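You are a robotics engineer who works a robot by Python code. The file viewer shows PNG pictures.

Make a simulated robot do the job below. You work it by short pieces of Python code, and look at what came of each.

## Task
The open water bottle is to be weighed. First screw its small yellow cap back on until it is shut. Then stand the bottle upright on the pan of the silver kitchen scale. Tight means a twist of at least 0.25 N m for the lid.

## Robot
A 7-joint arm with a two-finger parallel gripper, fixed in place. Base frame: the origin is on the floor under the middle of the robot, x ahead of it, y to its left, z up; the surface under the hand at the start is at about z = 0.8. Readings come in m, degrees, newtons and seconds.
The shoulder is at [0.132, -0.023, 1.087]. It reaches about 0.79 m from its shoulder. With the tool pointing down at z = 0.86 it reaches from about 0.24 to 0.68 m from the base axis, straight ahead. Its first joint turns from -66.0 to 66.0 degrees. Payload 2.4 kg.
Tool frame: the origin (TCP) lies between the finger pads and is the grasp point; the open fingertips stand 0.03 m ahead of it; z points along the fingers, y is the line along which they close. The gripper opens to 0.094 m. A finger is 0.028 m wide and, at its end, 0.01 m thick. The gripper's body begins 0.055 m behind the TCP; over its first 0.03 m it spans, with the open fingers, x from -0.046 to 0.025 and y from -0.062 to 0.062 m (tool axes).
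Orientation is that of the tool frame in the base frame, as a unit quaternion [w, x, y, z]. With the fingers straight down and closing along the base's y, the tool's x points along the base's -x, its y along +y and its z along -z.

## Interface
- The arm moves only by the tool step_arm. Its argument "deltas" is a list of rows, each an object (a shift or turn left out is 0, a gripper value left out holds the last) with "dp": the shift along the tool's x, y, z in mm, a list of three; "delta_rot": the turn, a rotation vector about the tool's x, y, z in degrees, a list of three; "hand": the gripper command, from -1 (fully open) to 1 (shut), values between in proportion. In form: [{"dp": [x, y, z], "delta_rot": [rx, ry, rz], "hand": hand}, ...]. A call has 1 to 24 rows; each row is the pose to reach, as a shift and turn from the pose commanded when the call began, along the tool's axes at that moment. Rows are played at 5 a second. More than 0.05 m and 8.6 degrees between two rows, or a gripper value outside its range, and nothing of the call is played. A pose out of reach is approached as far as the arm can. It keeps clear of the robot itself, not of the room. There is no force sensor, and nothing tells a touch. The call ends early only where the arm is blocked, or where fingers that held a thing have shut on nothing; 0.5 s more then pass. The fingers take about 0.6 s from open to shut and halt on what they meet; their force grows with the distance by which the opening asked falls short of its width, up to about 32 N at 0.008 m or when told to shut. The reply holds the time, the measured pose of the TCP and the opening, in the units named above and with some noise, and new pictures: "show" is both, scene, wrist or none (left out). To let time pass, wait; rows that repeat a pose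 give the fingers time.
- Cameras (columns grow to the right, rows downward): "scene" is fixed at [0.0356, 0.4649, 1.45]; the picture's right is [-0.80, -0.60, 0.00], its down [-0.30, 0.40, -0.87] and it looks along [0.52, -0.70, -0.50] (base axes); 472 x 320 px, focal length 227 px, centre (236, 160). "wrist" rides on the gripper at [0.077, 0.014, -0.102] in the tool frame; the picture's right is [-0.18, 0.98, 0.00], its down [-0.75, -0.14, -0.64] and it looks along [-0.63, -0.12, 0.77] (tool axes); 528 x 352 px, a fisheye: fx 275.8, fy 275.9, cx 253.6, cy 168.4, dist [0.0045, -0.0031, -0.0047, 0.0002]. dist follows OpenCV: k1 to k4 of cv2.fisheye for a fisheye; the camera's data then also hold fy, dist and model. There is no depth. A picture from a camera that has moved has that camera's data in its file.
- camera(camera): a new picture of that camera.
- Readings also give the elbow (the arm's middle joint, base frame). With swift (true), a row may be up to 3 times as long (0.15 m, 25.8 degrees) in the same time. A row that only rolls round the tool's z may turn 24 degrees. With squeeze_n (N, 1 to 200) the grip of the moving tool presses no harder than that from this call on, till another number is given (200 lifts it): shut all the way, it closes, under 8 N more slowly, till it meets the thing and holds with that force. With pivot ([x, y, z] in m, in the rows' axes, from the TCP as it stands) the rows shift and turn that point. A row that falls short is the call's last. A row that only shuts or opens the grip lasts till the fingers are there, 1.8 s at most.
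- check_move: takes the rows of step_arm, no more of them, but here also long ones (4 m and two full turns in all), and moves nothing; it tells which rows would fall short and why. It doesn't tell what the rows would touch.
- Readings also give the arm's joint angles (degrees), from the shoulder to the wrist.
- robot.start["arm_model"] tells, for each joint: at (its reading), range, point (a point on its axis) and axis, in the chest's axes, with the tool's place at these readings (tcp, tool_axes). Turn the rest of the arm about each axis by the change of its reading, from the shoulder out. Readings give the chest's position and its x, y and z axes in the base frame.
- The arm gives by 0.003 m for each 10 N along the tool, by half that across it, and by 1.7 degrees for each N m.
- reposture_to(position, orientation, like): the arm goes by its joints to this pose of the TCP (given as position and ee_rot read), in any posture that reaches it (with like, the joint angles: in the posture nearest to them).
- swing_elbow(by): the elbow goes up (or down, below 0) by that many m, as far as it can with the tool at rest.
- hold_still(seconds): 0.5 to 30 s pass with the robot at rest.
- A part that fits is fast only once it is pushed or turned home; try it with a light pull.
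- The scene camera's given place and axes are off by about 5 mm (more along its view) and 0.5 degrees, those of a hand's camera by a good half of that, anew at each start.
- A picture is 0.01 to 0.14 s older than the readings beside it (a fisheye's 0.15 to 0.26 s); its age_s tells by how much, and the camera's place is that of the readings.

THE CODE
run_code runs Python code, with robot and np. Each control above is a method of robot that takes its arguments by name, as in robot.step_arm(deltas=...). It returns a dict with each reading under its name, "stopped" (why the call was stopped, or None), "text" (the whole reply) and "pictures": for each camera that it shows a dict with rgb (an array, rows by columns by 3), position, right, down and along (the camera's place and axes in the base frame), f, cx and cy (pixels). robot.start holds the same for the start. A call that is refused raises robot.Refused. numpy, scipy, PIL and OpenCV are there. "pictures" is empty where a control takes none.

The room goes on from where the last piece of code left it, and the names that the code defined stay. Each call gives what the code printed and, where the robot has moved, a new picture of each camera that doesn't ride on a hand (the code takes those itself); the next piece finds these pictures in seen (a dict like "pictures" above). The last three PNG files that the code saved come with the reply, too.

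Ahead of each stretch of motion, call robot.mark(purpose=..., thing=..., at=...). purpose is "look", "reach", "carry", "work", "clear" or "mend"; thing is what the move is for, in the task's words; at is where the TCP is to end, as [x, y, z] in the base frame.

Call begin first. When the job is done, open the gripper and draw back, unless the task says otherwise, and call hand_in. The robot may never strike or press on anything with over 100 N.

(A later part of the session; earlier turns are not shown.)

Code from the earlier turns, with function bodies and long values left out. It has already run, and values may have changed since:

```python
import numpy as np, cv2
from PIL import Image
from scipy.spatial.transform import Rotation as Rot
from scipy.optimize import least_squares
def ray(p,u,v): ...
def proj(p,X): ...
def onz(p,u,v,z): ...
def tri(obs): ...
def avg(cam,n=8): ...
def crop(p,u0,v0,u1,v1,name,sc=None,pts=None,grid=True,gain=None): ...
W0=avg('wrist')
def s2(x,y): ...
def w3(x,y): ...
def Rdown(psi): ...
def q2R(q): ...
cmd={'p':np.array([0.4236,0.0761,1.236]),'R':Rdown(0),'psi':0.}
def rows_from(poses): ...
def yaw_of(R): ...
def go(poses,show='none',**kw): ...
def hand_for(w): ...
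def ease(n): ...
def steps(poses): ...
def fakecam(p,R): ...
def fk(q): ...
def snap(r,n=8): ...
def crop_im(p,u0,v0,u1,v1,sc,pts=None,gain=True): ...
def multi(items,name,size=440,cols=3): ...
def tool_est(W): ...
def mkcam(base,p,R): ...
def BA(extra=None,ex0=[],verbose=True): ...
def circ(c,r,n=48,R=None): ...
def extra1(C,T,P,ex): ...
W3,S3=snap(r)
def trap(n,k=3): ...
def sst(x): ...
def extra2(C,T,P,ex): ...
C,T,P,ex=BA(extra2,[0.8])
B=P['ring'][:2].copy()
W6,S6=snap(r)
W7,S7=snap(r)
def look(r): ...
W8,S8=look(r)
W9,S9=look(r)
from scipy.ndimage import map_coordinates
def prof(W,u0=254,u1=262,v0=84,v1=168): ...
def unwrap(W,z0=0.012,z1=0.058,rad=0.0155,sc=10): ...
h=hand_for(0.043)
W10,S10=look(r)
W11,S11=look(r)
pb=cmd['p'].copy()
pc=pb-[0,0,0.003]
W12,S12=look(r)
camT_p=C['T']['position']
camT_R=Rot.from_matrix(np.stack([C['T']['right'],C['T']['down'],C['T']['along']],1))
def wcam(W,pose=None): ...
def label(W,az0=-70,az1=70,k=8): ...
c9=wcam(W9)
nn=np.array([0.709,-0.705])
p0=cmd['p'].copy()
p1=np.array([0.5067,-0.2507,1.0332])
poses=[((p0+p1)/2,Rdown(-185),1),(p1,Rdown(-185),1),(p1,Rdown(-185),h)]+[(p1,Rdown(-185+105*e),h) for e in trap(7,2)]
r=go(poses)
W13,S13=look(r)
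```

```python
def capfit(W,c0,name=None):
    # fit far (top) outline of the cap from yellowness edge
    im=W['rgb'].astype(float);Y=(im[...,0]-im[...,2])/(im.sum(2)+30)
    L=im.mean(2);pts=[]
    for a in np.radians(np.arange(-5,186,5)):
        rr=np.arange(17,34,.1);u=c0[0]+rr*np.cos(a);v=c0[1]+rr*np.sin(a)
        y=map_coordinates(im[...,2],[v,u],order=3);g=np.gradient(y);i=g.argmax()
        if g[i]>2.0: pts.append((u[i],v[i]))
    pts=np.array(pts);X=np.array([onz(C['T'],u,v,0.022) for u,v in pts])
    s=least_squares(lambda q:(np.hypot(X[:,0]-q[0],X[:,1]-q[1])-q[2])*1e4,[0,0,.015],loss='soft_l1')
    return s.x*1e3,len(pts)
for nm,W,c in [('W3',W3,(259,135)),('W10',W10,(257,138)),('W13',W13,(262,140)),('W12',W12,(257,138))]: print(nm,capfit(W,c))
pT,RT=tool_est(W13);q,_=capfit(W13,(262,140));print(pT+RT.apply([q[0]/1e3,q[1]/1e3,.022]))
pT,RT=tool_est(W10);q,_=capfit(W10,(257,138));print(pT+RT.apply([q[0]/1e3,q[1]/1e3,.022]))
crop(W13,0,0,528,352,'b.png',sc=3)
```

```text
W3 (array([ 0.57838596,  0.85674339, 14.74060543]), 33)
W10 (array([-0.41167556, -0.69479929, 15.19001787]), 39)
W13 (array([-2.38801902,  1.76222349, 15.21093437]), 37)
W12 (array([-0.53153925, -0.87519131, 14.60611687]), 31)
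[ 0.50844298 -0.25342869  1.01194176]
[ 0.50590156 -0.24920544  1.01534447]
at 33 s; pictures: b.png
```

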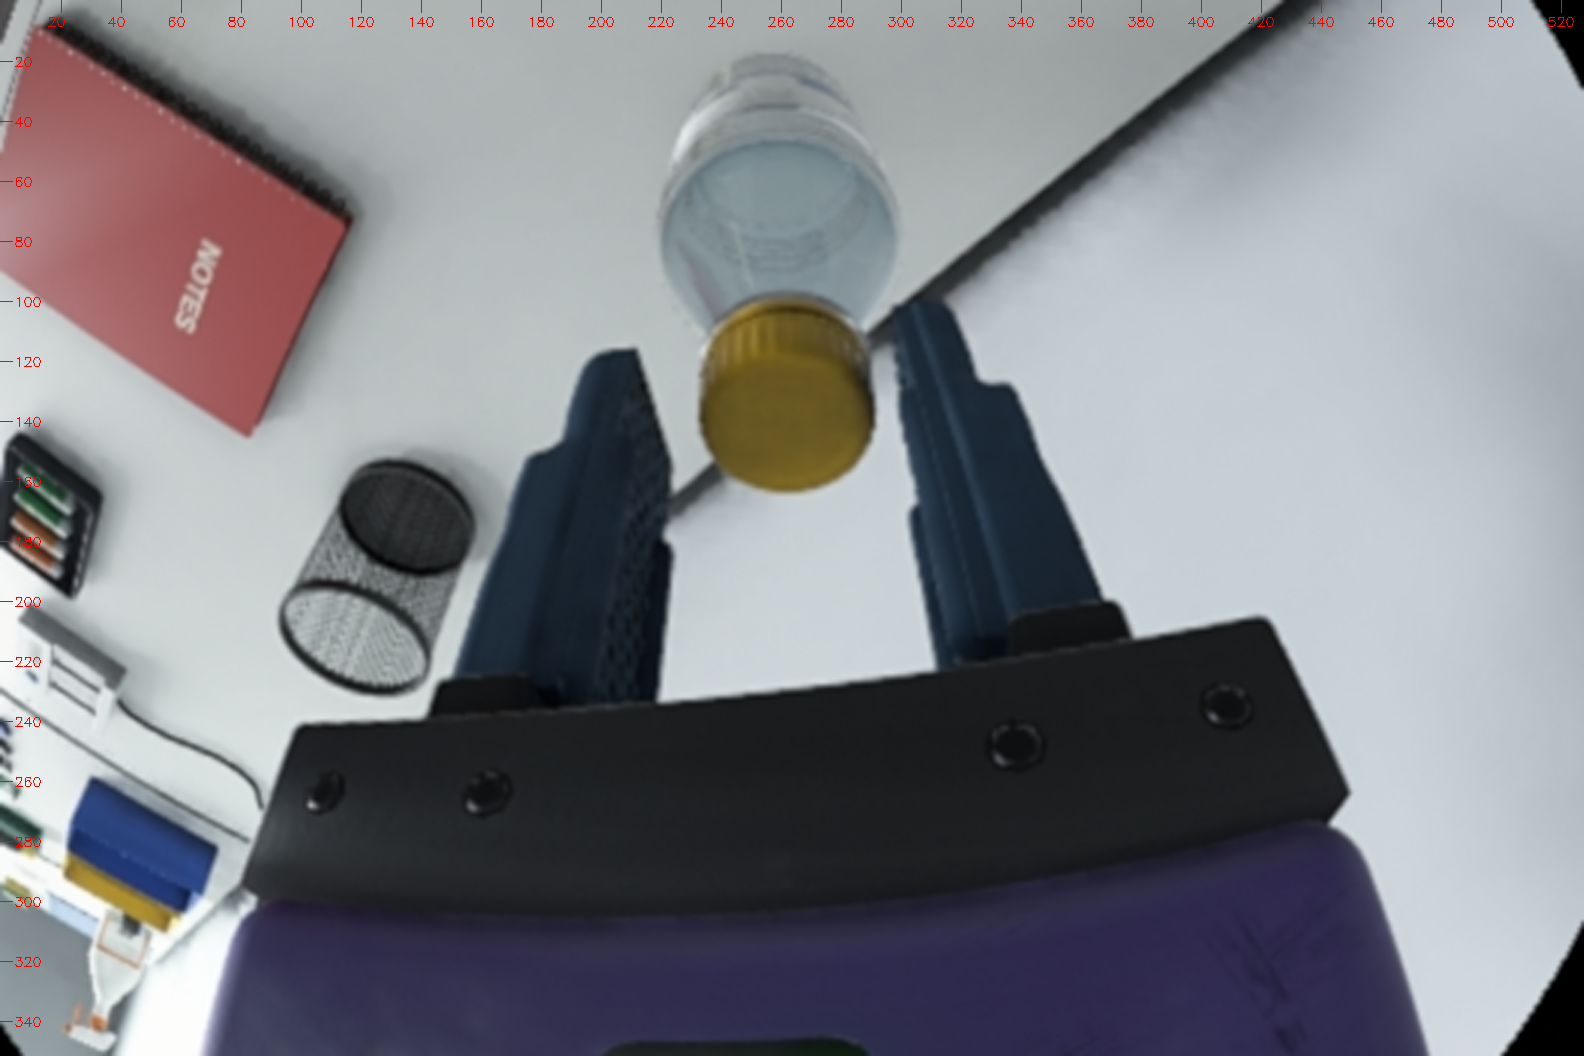

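```python
pg=np.array([0.5093,-0.2519,1.0332]);inw=np.array([-0.86,0.51,0])
tiltax=np.cross([0,0,-1],inw)   # turns the tool's z inward
def Rt(psi,t): return Rot.from_rotvec(tiltax*np.radians(t))*Rdown(psi)
print(Rt(-80,.5).apply([0,0,1]))
pp_=pg+inw*0.0048+[0,0,-0.0125]
robot.mark(purpose='work',thing='small yellow cap',at=pp_.tolist())
poses=[(pg,Rdown(-80),h),(pg,Rdown(-80),1)]+[(pg+(pp_-pg)*e,Rt(-80,.4*e),1) for e in ease(5)]
r=go(poses)
W14,S14=look(r);print(capfit(W14,(257,139)))
Image.fromarray(np.hstack([unwrap(W12),unwrap(W14)])).save('b.png')
Image.fromarray(np.vstack([label(W) for W in (W13,W14)])).save('c.png')
```

```text
[-0.00750482  0.00445053 -0.99996193]
time_s: 35.4
position: [0.5082, -0.2509, 1.0339]
ee_rot: [0.009, 0.644, 0.765, 0.003]
opening: 0.0301
joint angles: [28.1, -2.3, 34.0, 86.8, 0.1, 58.3, 54.4]
elbow: [0.2857, -0.1438, 1.3457]
joints allow a turn about the tool's z of: [120.0, -230.0]
chest position: [0.0008, 0.0005, 1.1191]
chest axes: [[1.0, 0.0, 0.0003], [0.0, 1.0, -0.0001], [-0.0003, 0.0001, 1.0]]
stopped None | err mm [ 3.  -1.4 13.2] yaw,tilt (np.float64(-80.18795399786458), array([ 1.01030225, -0.40116459]))
tool from cam [ 0.5078 -0.2516  1.0336] (np.float64(-80.16208547633316), array([ 0.70778469, -0.33681176]))
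fk [ 0.5076 -0.2511  1.0338] (np.float64(-80.25426874673389), array([ 0.84244353, -0.31043507]))
est [ 0.5079 -0.2512  1.0337] (np.float64(-80.2013875172897), array([ 0.85350549, -0.34946329]))
(array([-1.90050015, -0.40846631, 14.59257872]), 28)
at 35 s; pictures: scene, a.png, b.png, c.png
```

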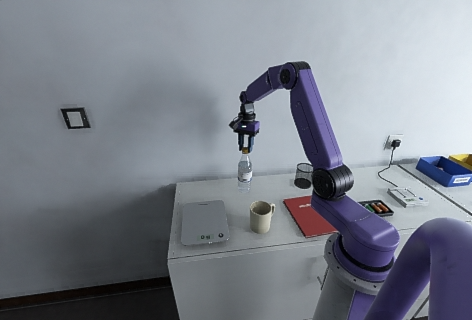

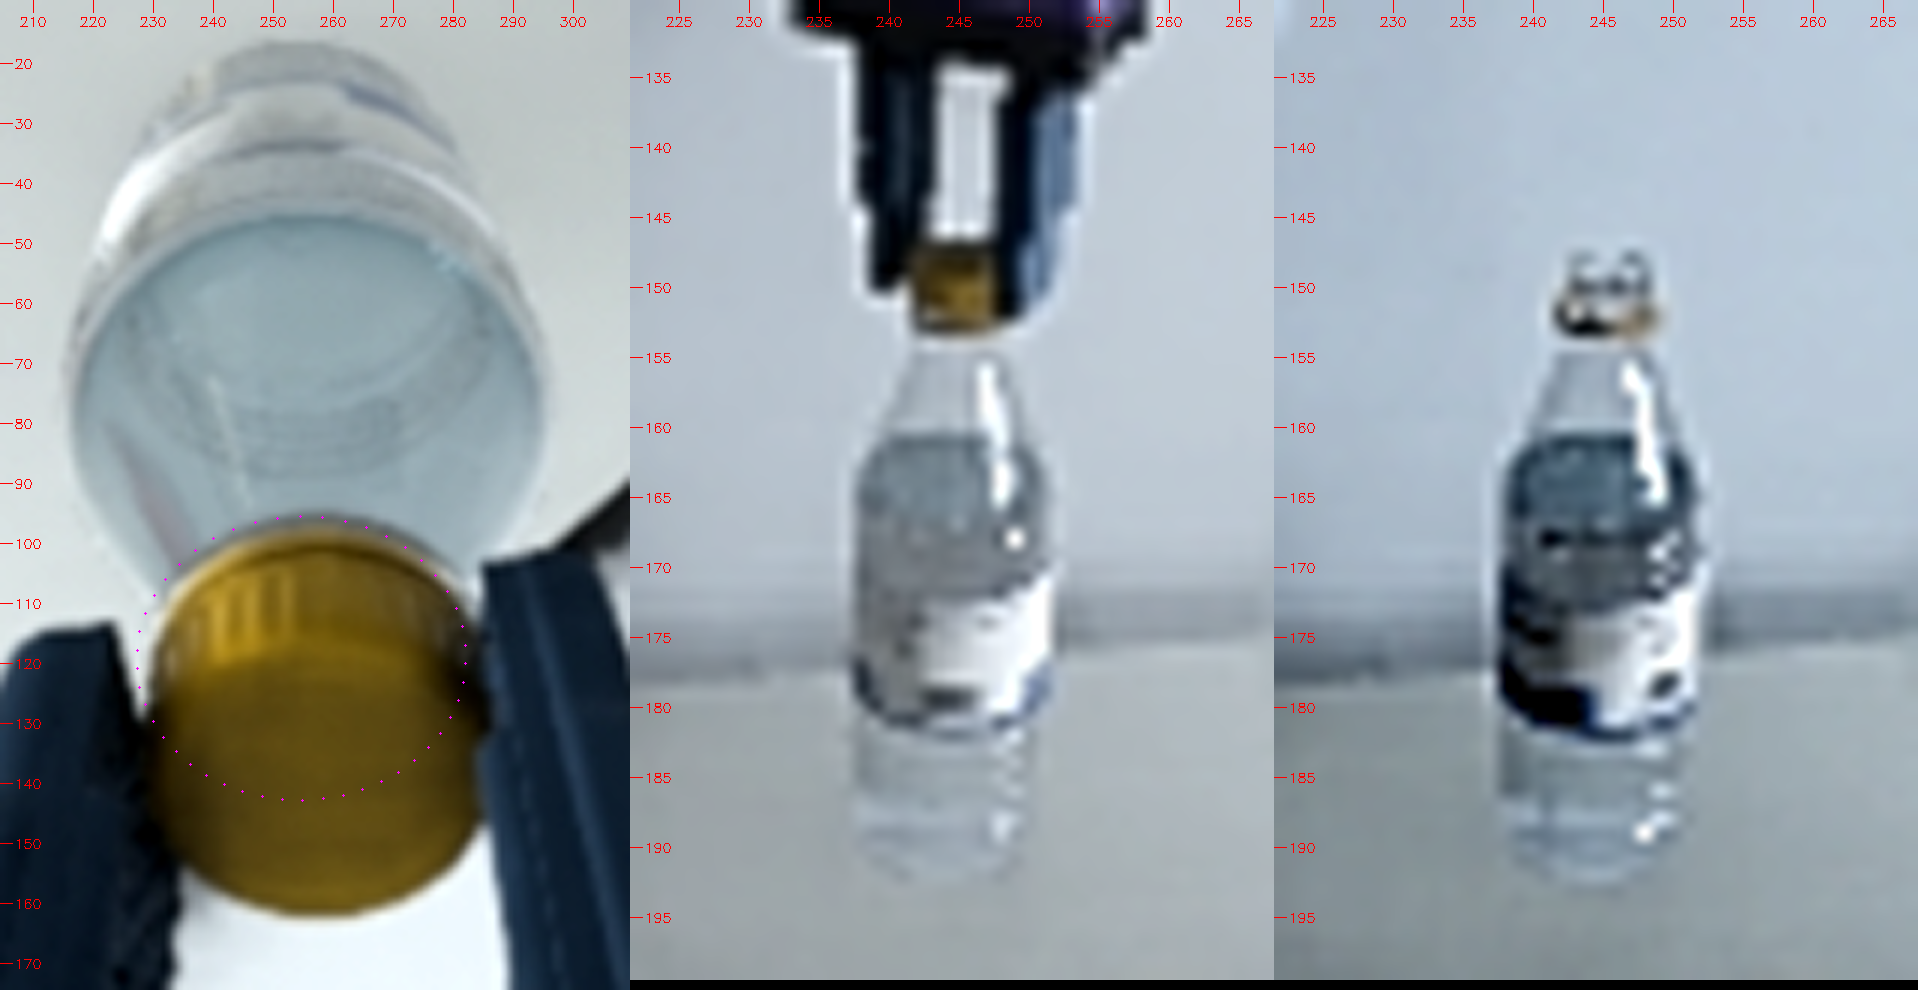

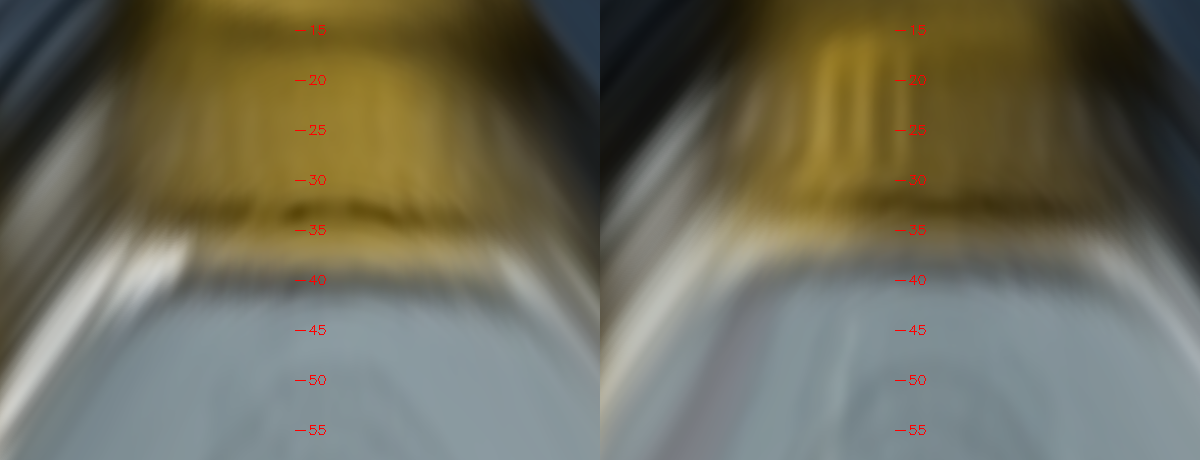

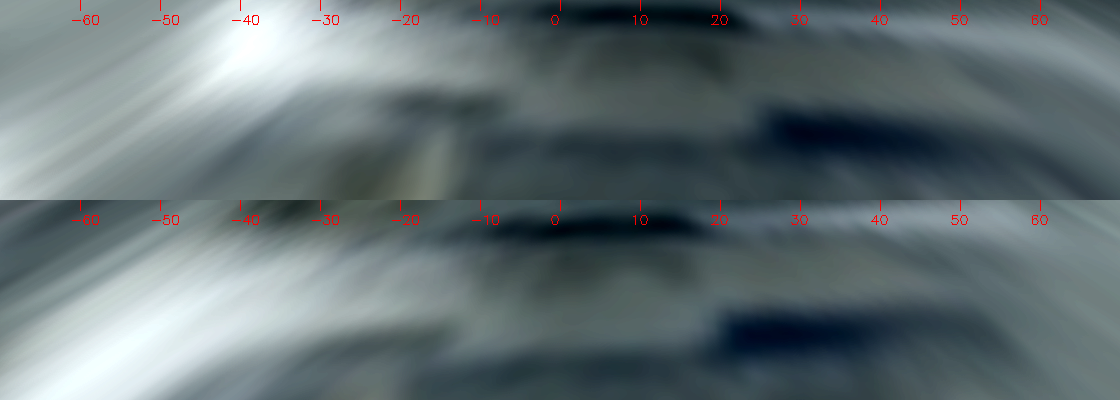

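```python
ct_=np.array([-0.0012,0,0]);pc_=pp_+Rdown(-80).apply(ct_)
poses=[(pc_-Rdown(-80-50*e).apply(ct_),Rt(-80-50*e,.4+.2*e),1) for e in trap(9,2)]
steps(poses)
robot.mark(purpose='work',thing='small yellow cap',at=poses[-1][0].tolist())
r=go(poses,show='wrist');W15a=r['pictures']['wrist']
W15,S15=look(r);print(capfit(W15,(257,139)))
Image.fromarray(np.hstack([unwrap(W14),unwrap(W15)])).save('b.png')
Image.fromarray(np.vstack([label(W) for W in (W14,W15)])).save('c.png')
```

```text
mm [0. 0. 0. 0. 0. 0. 0. 0. 0.] deg [np.float64(2.1), np.float64(5.6), np.float64(6.9), np.float64(6.9), np.float64(6.9), np.float64(6.9), np.float64(6.9), np.float64(5.6), np.float64(2.1)]
time_s: 37.7
position: [0.5086, -0.2506, 1.0332]
ee_rot: [0.003, 0.905, 0.426, 0.001]
opening: 0.0301
joint angles: [22.0, 5.6, 34.6, 85.8, -0.2, 59.3, 102.1]
elbow: [0.2904, -0.1381, 1.3434]
joints allow a turn about the tool's z of: [70.0, -280.0]
chest position: [0.0008, 0.0005, 1.1191]
chest axes: [[1.0, 0.0, 0.0003], [0.0, 1.0, -0.0001], [-0.0003, 0.0001, 1.0]]
stopped None | err mm [ 2.4 -0.9 12.5] yaw,tilt (np.float64(-129.5856916959125), array([ 0.25002561, -0.26216611]))
tool from cam [ 0.5095 -0.2519  1.0325] (np.float64(-129.5101159422785), array([ 0.11108745, -0.17510857]))
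fk [ 0.508  -0.2516  1.0335] (np.float64(-129.59789572168398), array([ 0.18161241, -0.28659788]))
est [ 0.5087 -0.2514  1.0331] (np.float64(-129.56456850253053), array([ 0.18092478, -0.24127567]))
(array([-1.7843418 ,  0.09206273, 14.52881304]), 26)
at 38 s; pictures: scene, a.png, b.png, c.png
```

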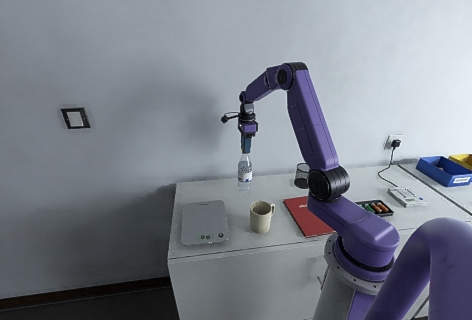

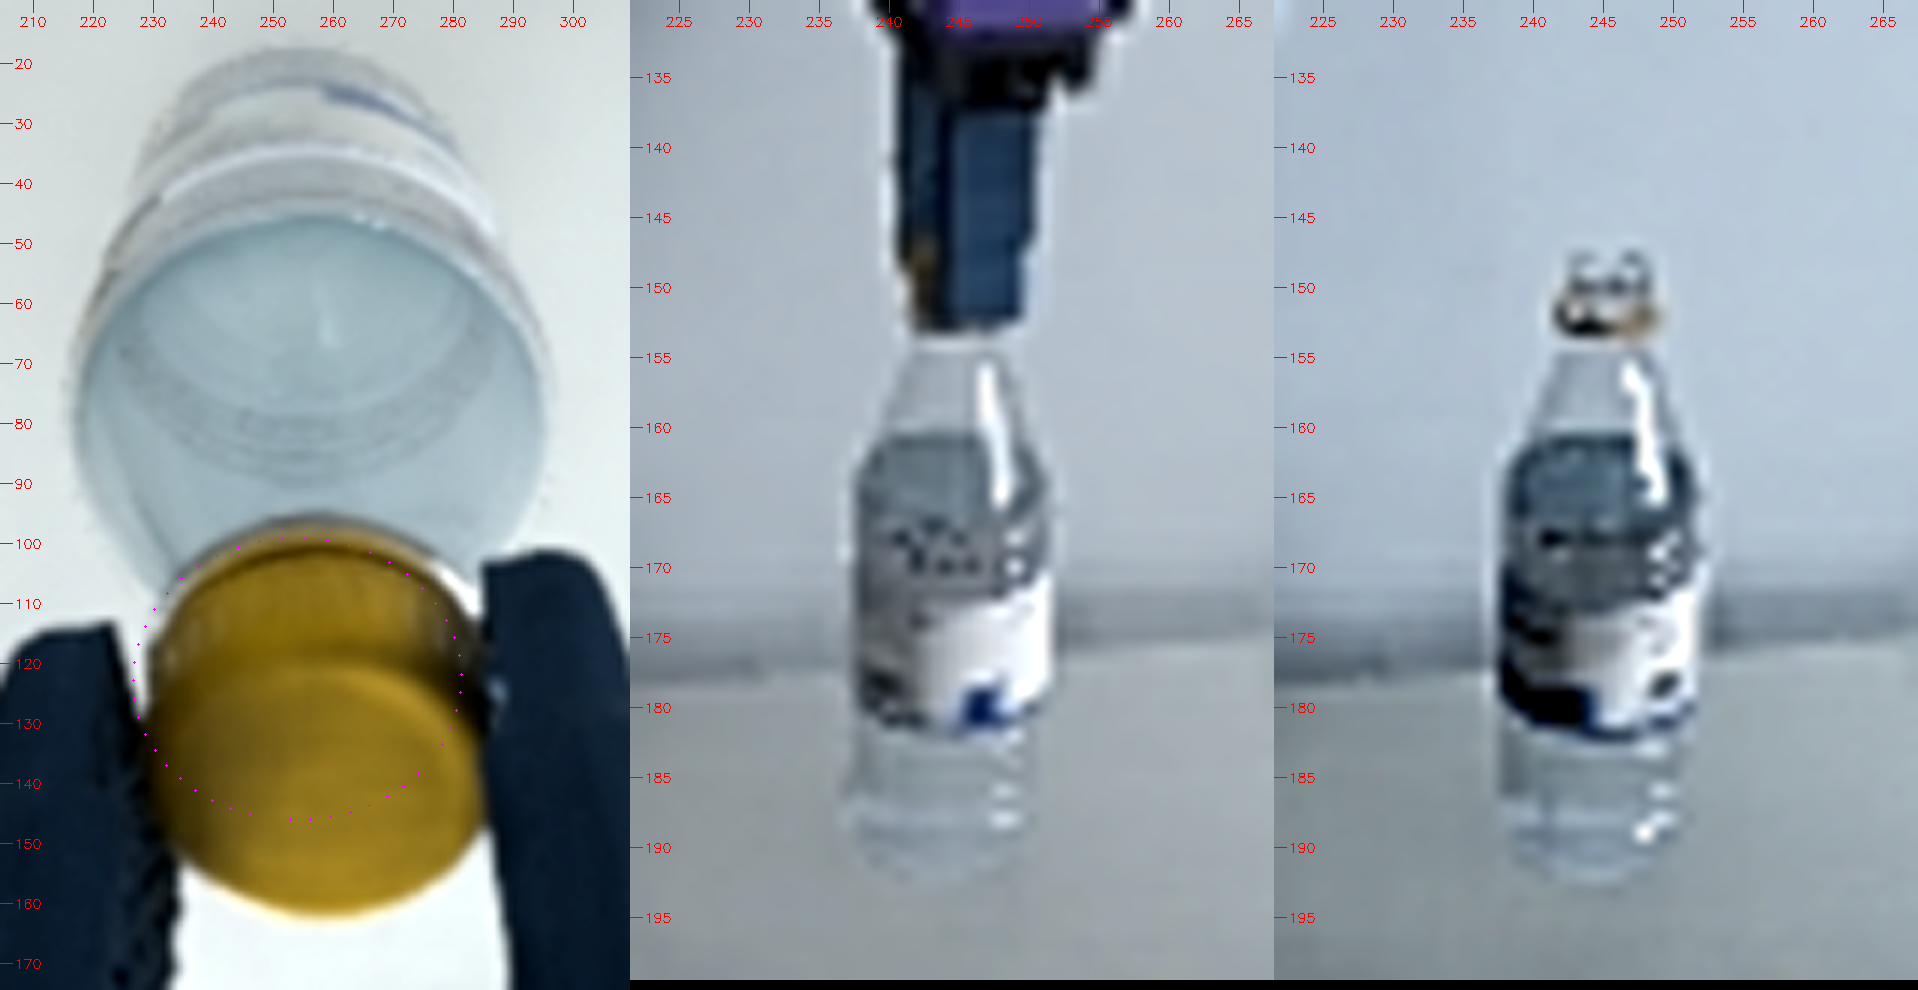

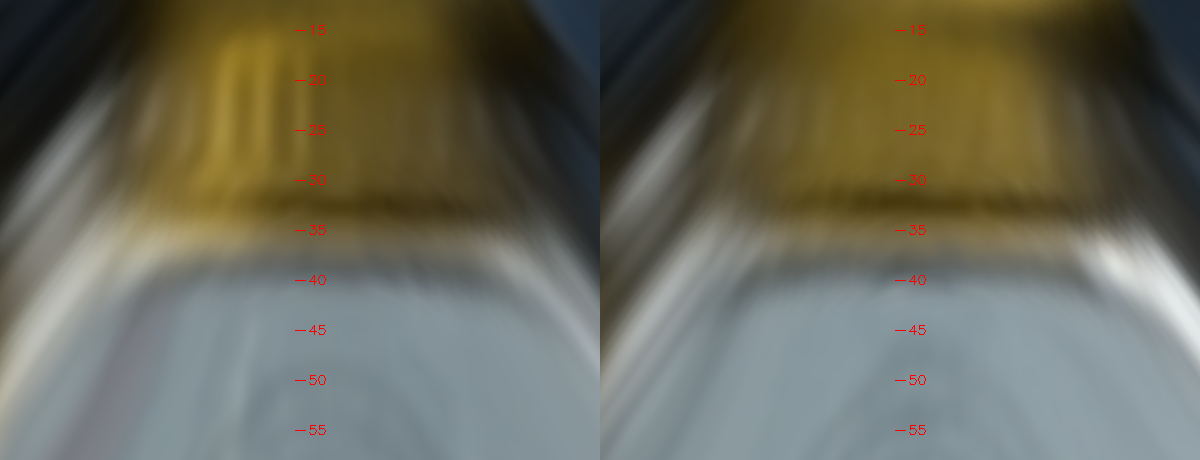

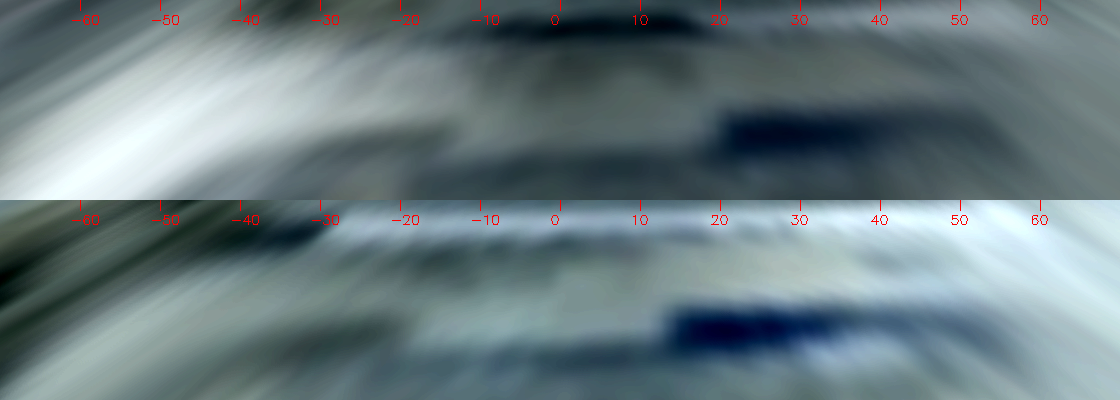

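```python
Kf=np.array([[W0['f'],0,W0['cx']],[0,W0['fy'],W0['cy']],[0,0,1.]]);Df=np.array(W0['dist'],float)
def register(Wa,Wb,pose,zt=0.805,name=None):
    p,R=pose;ca=wcam(Wa,pose)
    mask=np.zeros((352,528),np.uint8);mask[6:232,6:522]=1
    cv2.fillPoly(mask,[np.array([(205,0),(310,0),(320,95),(360,195),(430,195),(460,260),(70,300),(90,232),(150,215),(195,105)])],0)
    cv2.fillPoly(mask,[np.array([(495,0),(528,0),(528,50)])],0)
    def prep(W):
        g=np.log(W['rgb'].astype(np.float32).mean(2)+15);return cv2.GaussianBlur(g,(0,0),1.0)-cv2.GaussianBlur(g,(0,0),4)
    ga,gb=prep(Wa),prep(Wb);gy,gx=np.gradient(ga);m=(mask>0)&(np.hypot(gx,gy)>0.012)
    v,u=np.nonzero(m);xy=cv2.fisheye.undistortPoints(np.stack([u,v],1)[None].astype(float),Kf,Df)[0]
    d=xy[:,:1]*ca['right']+xy[:,1:]*ca['down']+ca['along'];X=ca['position']+d*((zt-ca['position'][2])/d[:,2])[:,None]
    a=(X[:,:2]-B)@nn;b=(X[:,:2]-P['corner'][:2])@np.array([.705,.709])
    ok=(d[:,2]<0)&(a<0.13)&(a>-0.33)&(b<0.005)&(b>-0.9);X=X[ok];I=ga[v,u][ok]
    def f(x):
        uv=proj(wcam(Wb,(p+x[:3]*1e-3,Rot.from_rotvec(np.radians(x[3:]))*R)),X)
        return (map_coordinates(gb,[uv[:,1],uv[:,0]],order=1,mode='nearest')-I)/.02
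    x0=np.zeros(6)
    if 'r' in Wb:
        pb,Rb=tool_est(Wb);x0=np.r_[(pb-p)*1e3,(Rb*R.inv()).as_rotvec(degrees=True)]
    s=least_squares(f,x0+1e-3,loss='soft_l1',jac=lambda x:np.stack([(f(x+np.eye(6)[i]*.02)-f(x-np.eye(6)[i]*.02))/.04 for i in range(6)],1))
    return s.x.round(3),len(I),round(float(np.std(s.fun)),2)
print(W15a['age_s'],register(W15,W15a,tool_est(W15)))
print('13->14',register(W13,W14,tool_est(W13)))
print('9->12',register(W9,W12,tool_est(W9)))
print('8->11',register(W8,W11,tool_est(W8)))
print('6->7',register(W6,W7,tool_est(W6)))
print('6->10',register(W6,W10,tool_est(W6)))
print('14->15',register(W14,W15,tool_est(W14)))
crop(W15,0,0,528,352,'b.png',sc=3)
```

```text
0.202 (array([-0.044,  0.033,  0.033, -0.008, -0.007, -0.002]), 9522, 0.11)
13->14 (array([ 2.355, -0.31 ,  0.284, -0.107, -0.411,  0.011]), 14360, 1.85)
9->12 (array([-0.054, -1.48 , -3.526,  0.13 ,  0.205, -0.316]), 17587, 1.32)
8->11 (array([-0.236, -0.558, -2.342,  0.257, -0.343,  0.721]), 12676, 0.85)
6->7 (array([-0.017,  0.143, -4.991, -0.089, -0.285, -0.029]), 13382, 1.25)
6->10 (array([ -1.803,   1.218, -10.183,   0.046,   0.084,  -1.269]), 13382, 1.69)
14->15 (array([ -6.159,  10.62 ,  11.006,   0.854,  -1.869, -47.857]), 13982, 7.58)
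at 38 s; pictures: b.png
```

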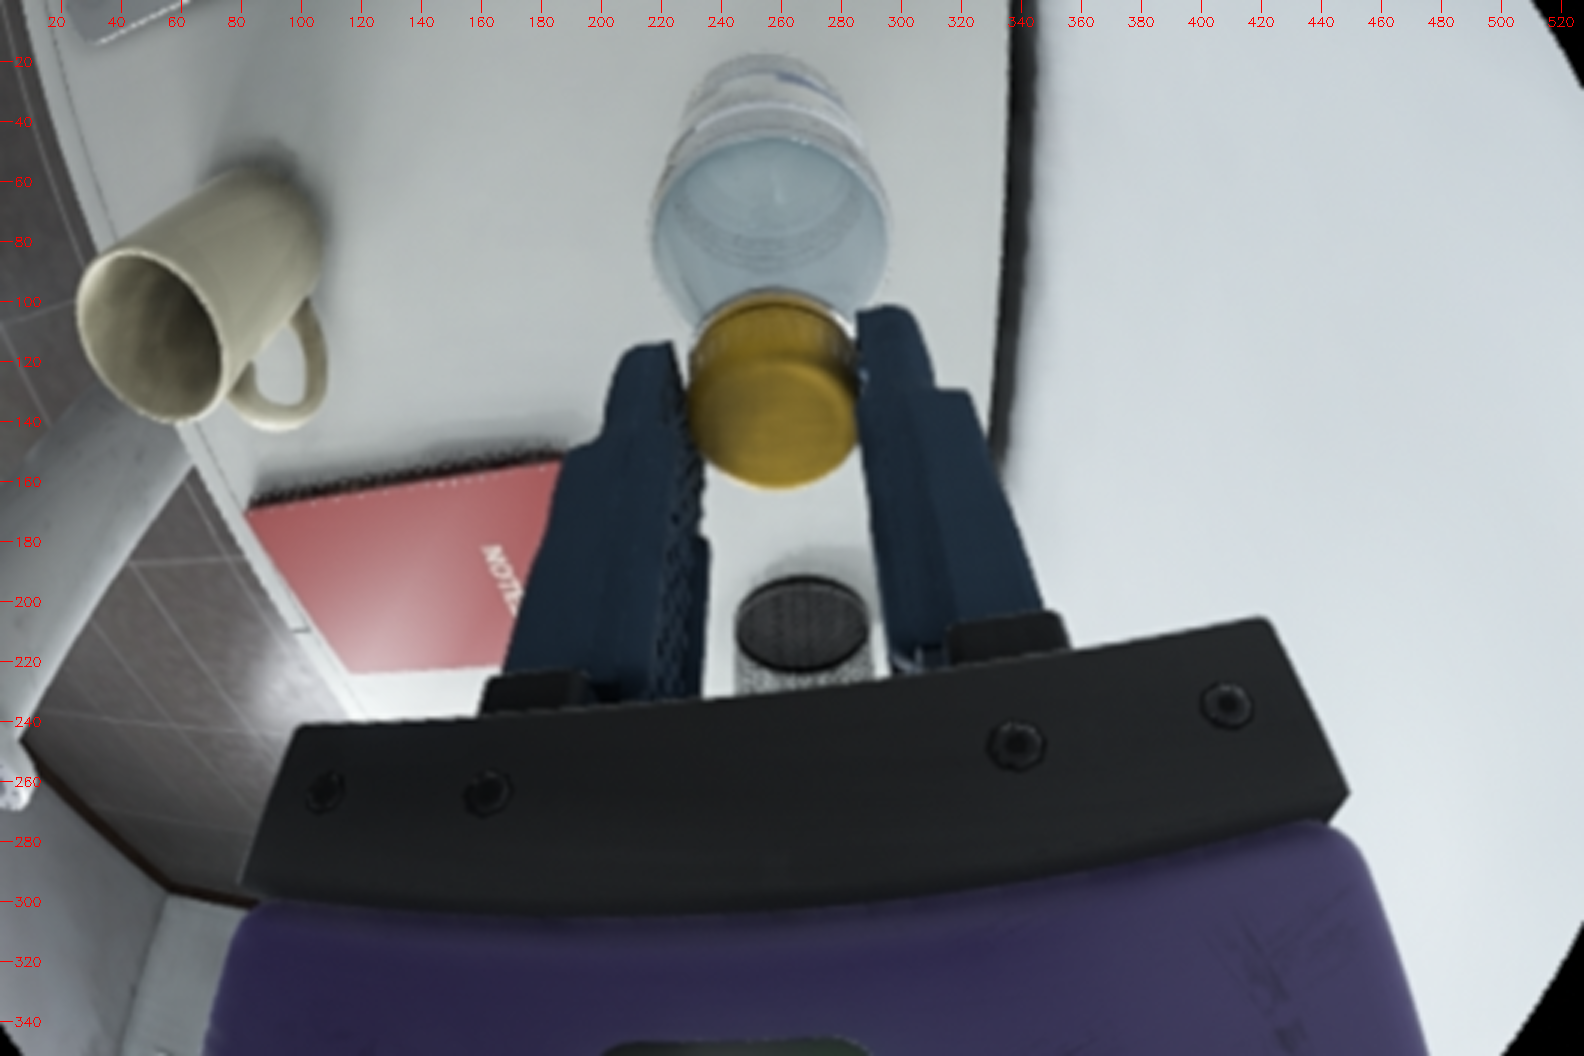

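```python
r=robot.hold_still(seconds=0.5);print(r['text'],yaw_of(q2R(r['ee_rot'])))
W16,S16=snap(r);pT,RT=tool_est(W16);print('est',pT.round(4),yaw_of(RT))
print('15->16',register(W15,W16,tool_est(W15)))
```

```text
time_s: 38.2
position: [0.5086, -0.2506, 1.0332]
ee_rot: [0.003, 0.905, 0.425, 0.001]
opening: 0.0301
joint angles: [22.0, 5.6, 34.6, 85.8, -0.1, 59.3, 102.1]
elbow: [0.2904, -0.1381, 1.3434]
chest position: [0.0008, 0.0005, 1.1191]
chest axes: [[1.0, 0.0, 0.0003], [0.0, 1.0, -0.0001], [-0.0003, 0.0001, 1.0]] (np.float64(-129.6893883566821), array([ 0.24989456, -0.26250392]))
tool from cam [ 0.5094 -0.2519  1.0325] (np.float64(-129.53585581849566), array([ 0.13286509, -0.15018049]))
fk [ 0.5081 -0.2513  1.0335] (np.float64(-129.64849557512713), array([ 0.2213466 , -0.21034861]))
est [ 0.5087 -0.2513  1.0331] (np.float64(-129.62457810492535), array([ 0.20139427, -0.2076496 ]))
15->16 (array([ 0.907, -0.274, -0.62 , -0.031,  0.259, -0.196]), 9522, 1.02)
at 38 s; pictures: scene
```

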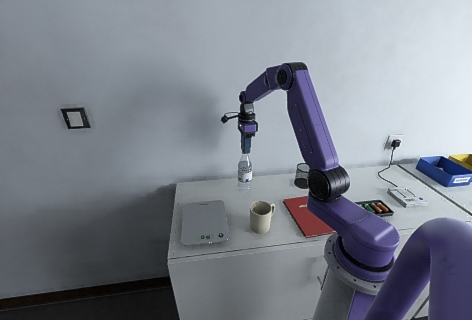

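```python
pc2=pc_+inw*0.0018+[0,0,-0.006]
poses=[]
for e,a in zip([.25,.65,.92,1,1,1,1,1,1],[0,.5,2,6,11,16,21,24,25]):
    psi=-130-a;poses.append((pc_+(pc2-pc_)*e-Rdown(psi).apply(ct_),Rt(psi,.6+.4*e),1))
robot.mark(purpose='work',thing='small yellow cap',at=poses[-1][0].tolist())
r=go(poses)
W17,S17=look(r);print(capfit(W17,(257,139)))
Image.fromarray(np.hstack([unwrap(W16),unwrap(W17)])).save('b.png')
Image.fromarray(np.vstack([label(W) for W in (W14,W16,W17)])).save('c.png')
```

```text
time_s: 40.2
position: [0.5068, -0.251, 1.0328]
ee_rot: [0.0, 0.975, 0.224, -0.001]
opening: 0.0301
joint angles: [19.1, 9.4, 34.9, 85.3, -0.1, 59.9, 125.5]
elbow: [0.2922, -0.1322, 1.343]
joints allow a turn about the tool's z of: [50.0, -310.0]
chest position: [0.0006, 0.0006, 1.1191]
chest axes: [[1.0, 0.0, 0.0005], [0.0, 1.0, -0.0002], [-0.0005, 0.0002, 1.0]]
stopped None | err mm [ 1.9 -1.8 18.1] yaw,tilt (np.float64(-154.12235376147203), array([-0.11163724, -0.02564794]))
tool from cam [ 0.5083 -0.2529  1.0328] (np.float64(-153.9602421224192), array([-0.02205969,  0.03592128]))
fk [ 0.5075 -0.251   1.0334] (np.float64(-153.94896905729286), array([-0.13375596, -0.02338758]))
est [ 0.5075 -0.2516  1.033 ] (np.float64(-154.0105196183033), array([-0.08914157, -0.00438057]))
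(array([-1.09876362,  0.36873059, 14.84234253]), 25)
at 40 s; pictures: scene, a.png, b.png, c.png
```

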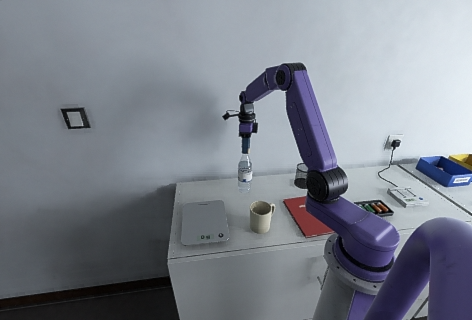

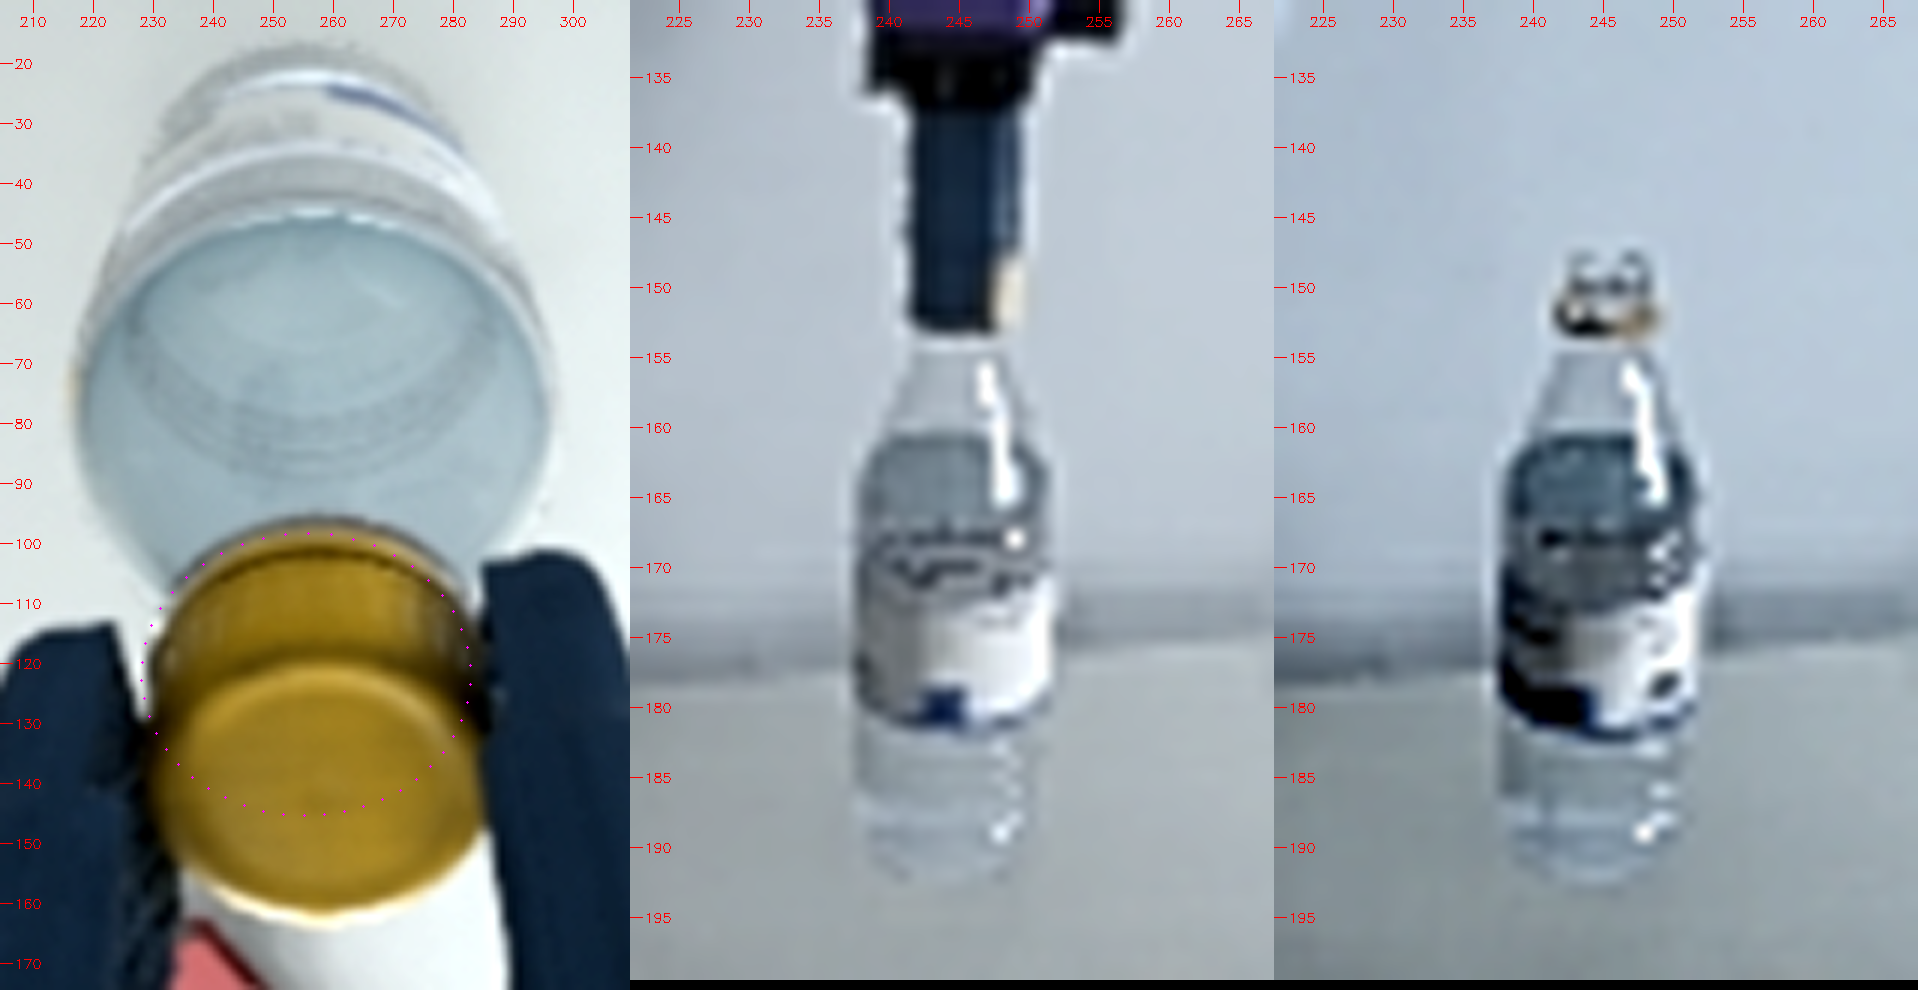

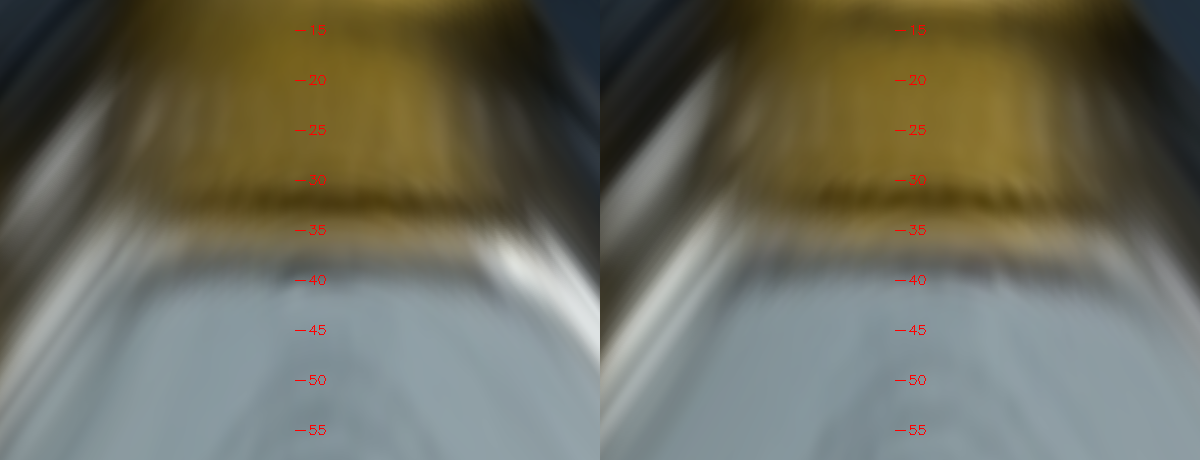

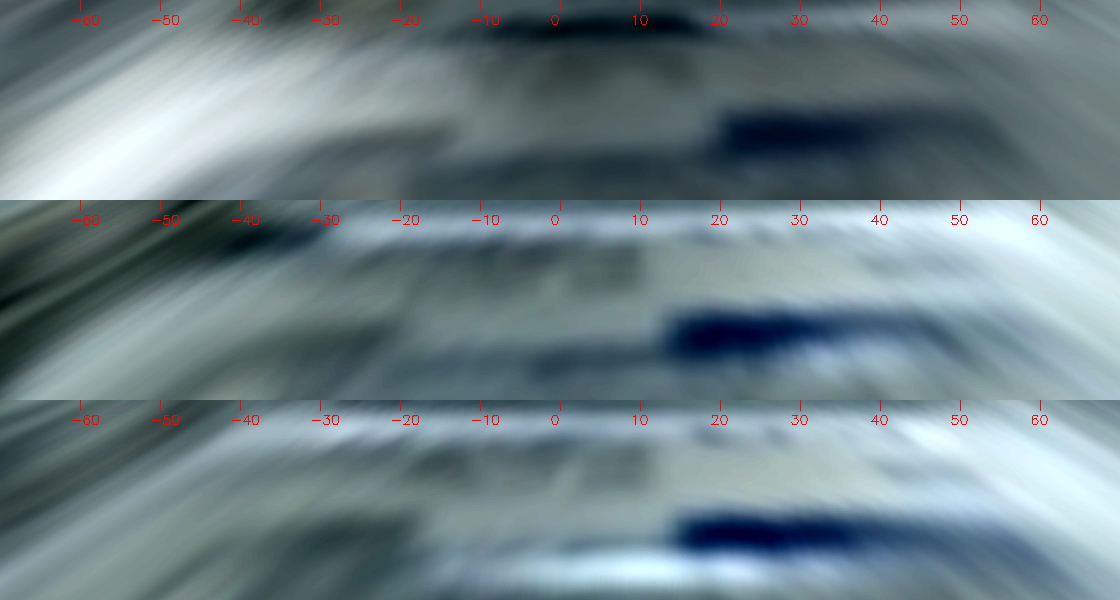

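```python
def ortho(cam,rgb,c,half,z,res=0.0005):
    n=int(2*half/res);xs=c[0]+half-np.arange(n)*res;ys=c[1]+half-np.arange(n)*res
    Y,X=np.meshgrid(ys,xs);uv=proj(cam,np.stack([X,Y,0*X+z],-1).reshape(-1,3)).reshape(n,n,2).astype(np.float32)
    im=cv2.remap(rgb,uv[...,0],uv[...,1],cv2.INTER_CUBIC).copy()
    for k in np.arange(-1,1,.05):
        i=int((c[0]+half-k)/res);j=int((c[1]+half-k)/res)
        if 0<i<n: cv2.line(im,(0,i),(10,i),(255,0,0));cv2.putText(im,'x%.2f'%k,(12,i+4),0,.4,(255,0,0))
        if 0<j<n: cv2.line(im,(j,0),(j,10),(255,0,0));cv2.putText(im,'y%.2f'%k,(j-15,24),0,.4,(255,0,0))
    cv2.circle(im,(n//2,n//2),int(.032/res),(255,0,255));return im
c=[0.513,0.012]
Image.fromarray(np.hstack([ortho(C['W0'],W0['rgb'],c,.18,.8143),ortho(wcam(W9),W9['rgb'],c,.18,.8143)])).save('a.png')
```

```text
at 40 s; pictures: a.png
```

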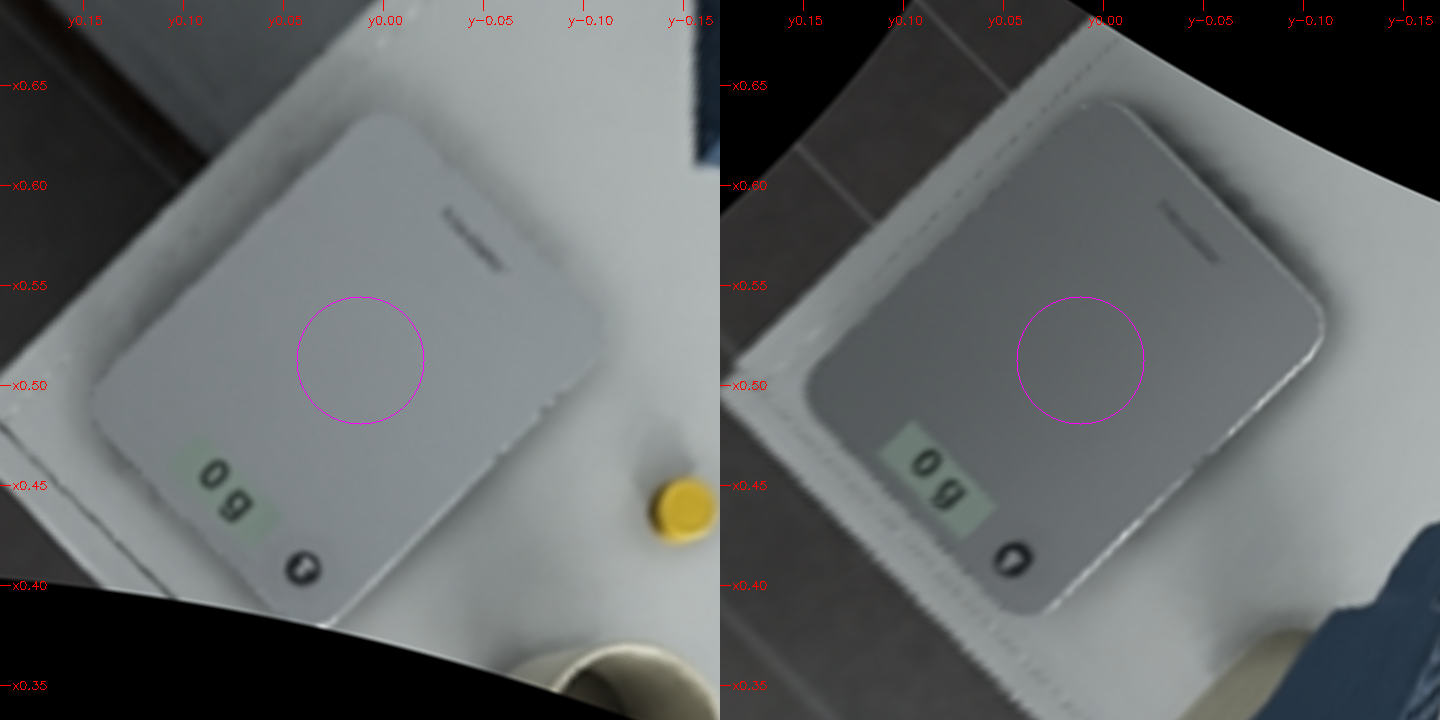

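```python
p0=cmd['p'].copy();pu=np.array([0.5085,-0.2518,1.0335]);pe=np.array([0.515,0.012,1.059])
poses=[(p0+(pu-p0)*e,Rt(-155,1-e),1) for e in (.2,.55,1)]
n=18
for t in np.arange(1,n+1)/n:
    el=sst((t-.08)/.84)
    z=pu[2]+(1.080-pu[2])*np.sin(min(1,t/.36)*np.pi/2)-(1.080-pe[2])*sst((t-.7)/.3)
    poses.append((np.array([*(pu+(pe-pu)*el)[:2],z]),Rdown(-155+35*el),1))
steps(poses)
cm=robot.check_move(deltas=rows_from(poses))['text'];print(cm)
assert 'every row is in reach' in cm
robot.mark(purpose='carry',thing='water bottle',at=[0.515,0.012,1.050])
r=go(poses)
W18,S18=snap(r)
crop(W18,0,0,528,352,'w.png',sc=3)
crop(S18,165,130,285,255,'c.png',gain=True)
```

```text
mm [ 4.  7.  9. 11. 11. 11. 14. 18. 21. 23. 25. 26. 26. 25. 23. 21. 17. 13.
  9.  5.  2.] deg [np.float64(0.2), np.float64(0.3), np.float64(0.4), np.float64(0.0), np.float64(0.1), np.float64(0.9), np.float64(1.6), np.float64(2.2), np.float64(2.7), np.float64(3.1), np.float64(3.3), np.float64(3.5), np.float64(3.5), np.float64(3.3), np.float64(3.1), np.float64(2.7), np.float64(2.2), np.float64(1.6), np.float64(0.9), np.float64(0.1), np.float64(0.0)]
every row is in reach
time_s: 44.6
position: [0.5158, 0.0137, 1.0601]
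ee_rot: [0.001, 0.867, 0.498, -0.001]
opening: 0.0301
joint angles: [2.4, -5.3, 23.3, 98.4, -0.2, 58.4, 123.3]
elbow: [0.2755, 0.0006, 1.3778]
joints allow a turn about the tool's z of: [50.0, -300.0]
chest position: [0.0011, 0.0004, 1.1191]
chest axes: [[1.0, 0.0, 0.0], [0.0, 1.0, 0.0], [0.0, 0.0, 1.0]]
stopped None | err mm [0.8 1.7 1.1] yaw,tilt (np.float64(-120.25441566161273), array([-0.04229719, -0.1564652 ]))
tool from cam [0.5153 0.0127 1.0585] (np.float64(-120.32457747422784), array([-0.24769502, -0.14412286]))
fk [0.5151 0.013  1.0603] (np.float64(-120.29438272386612), array([-0.09762087, -0.17342102]))
at 45 s; pictures: scene, w.png, c.png
```

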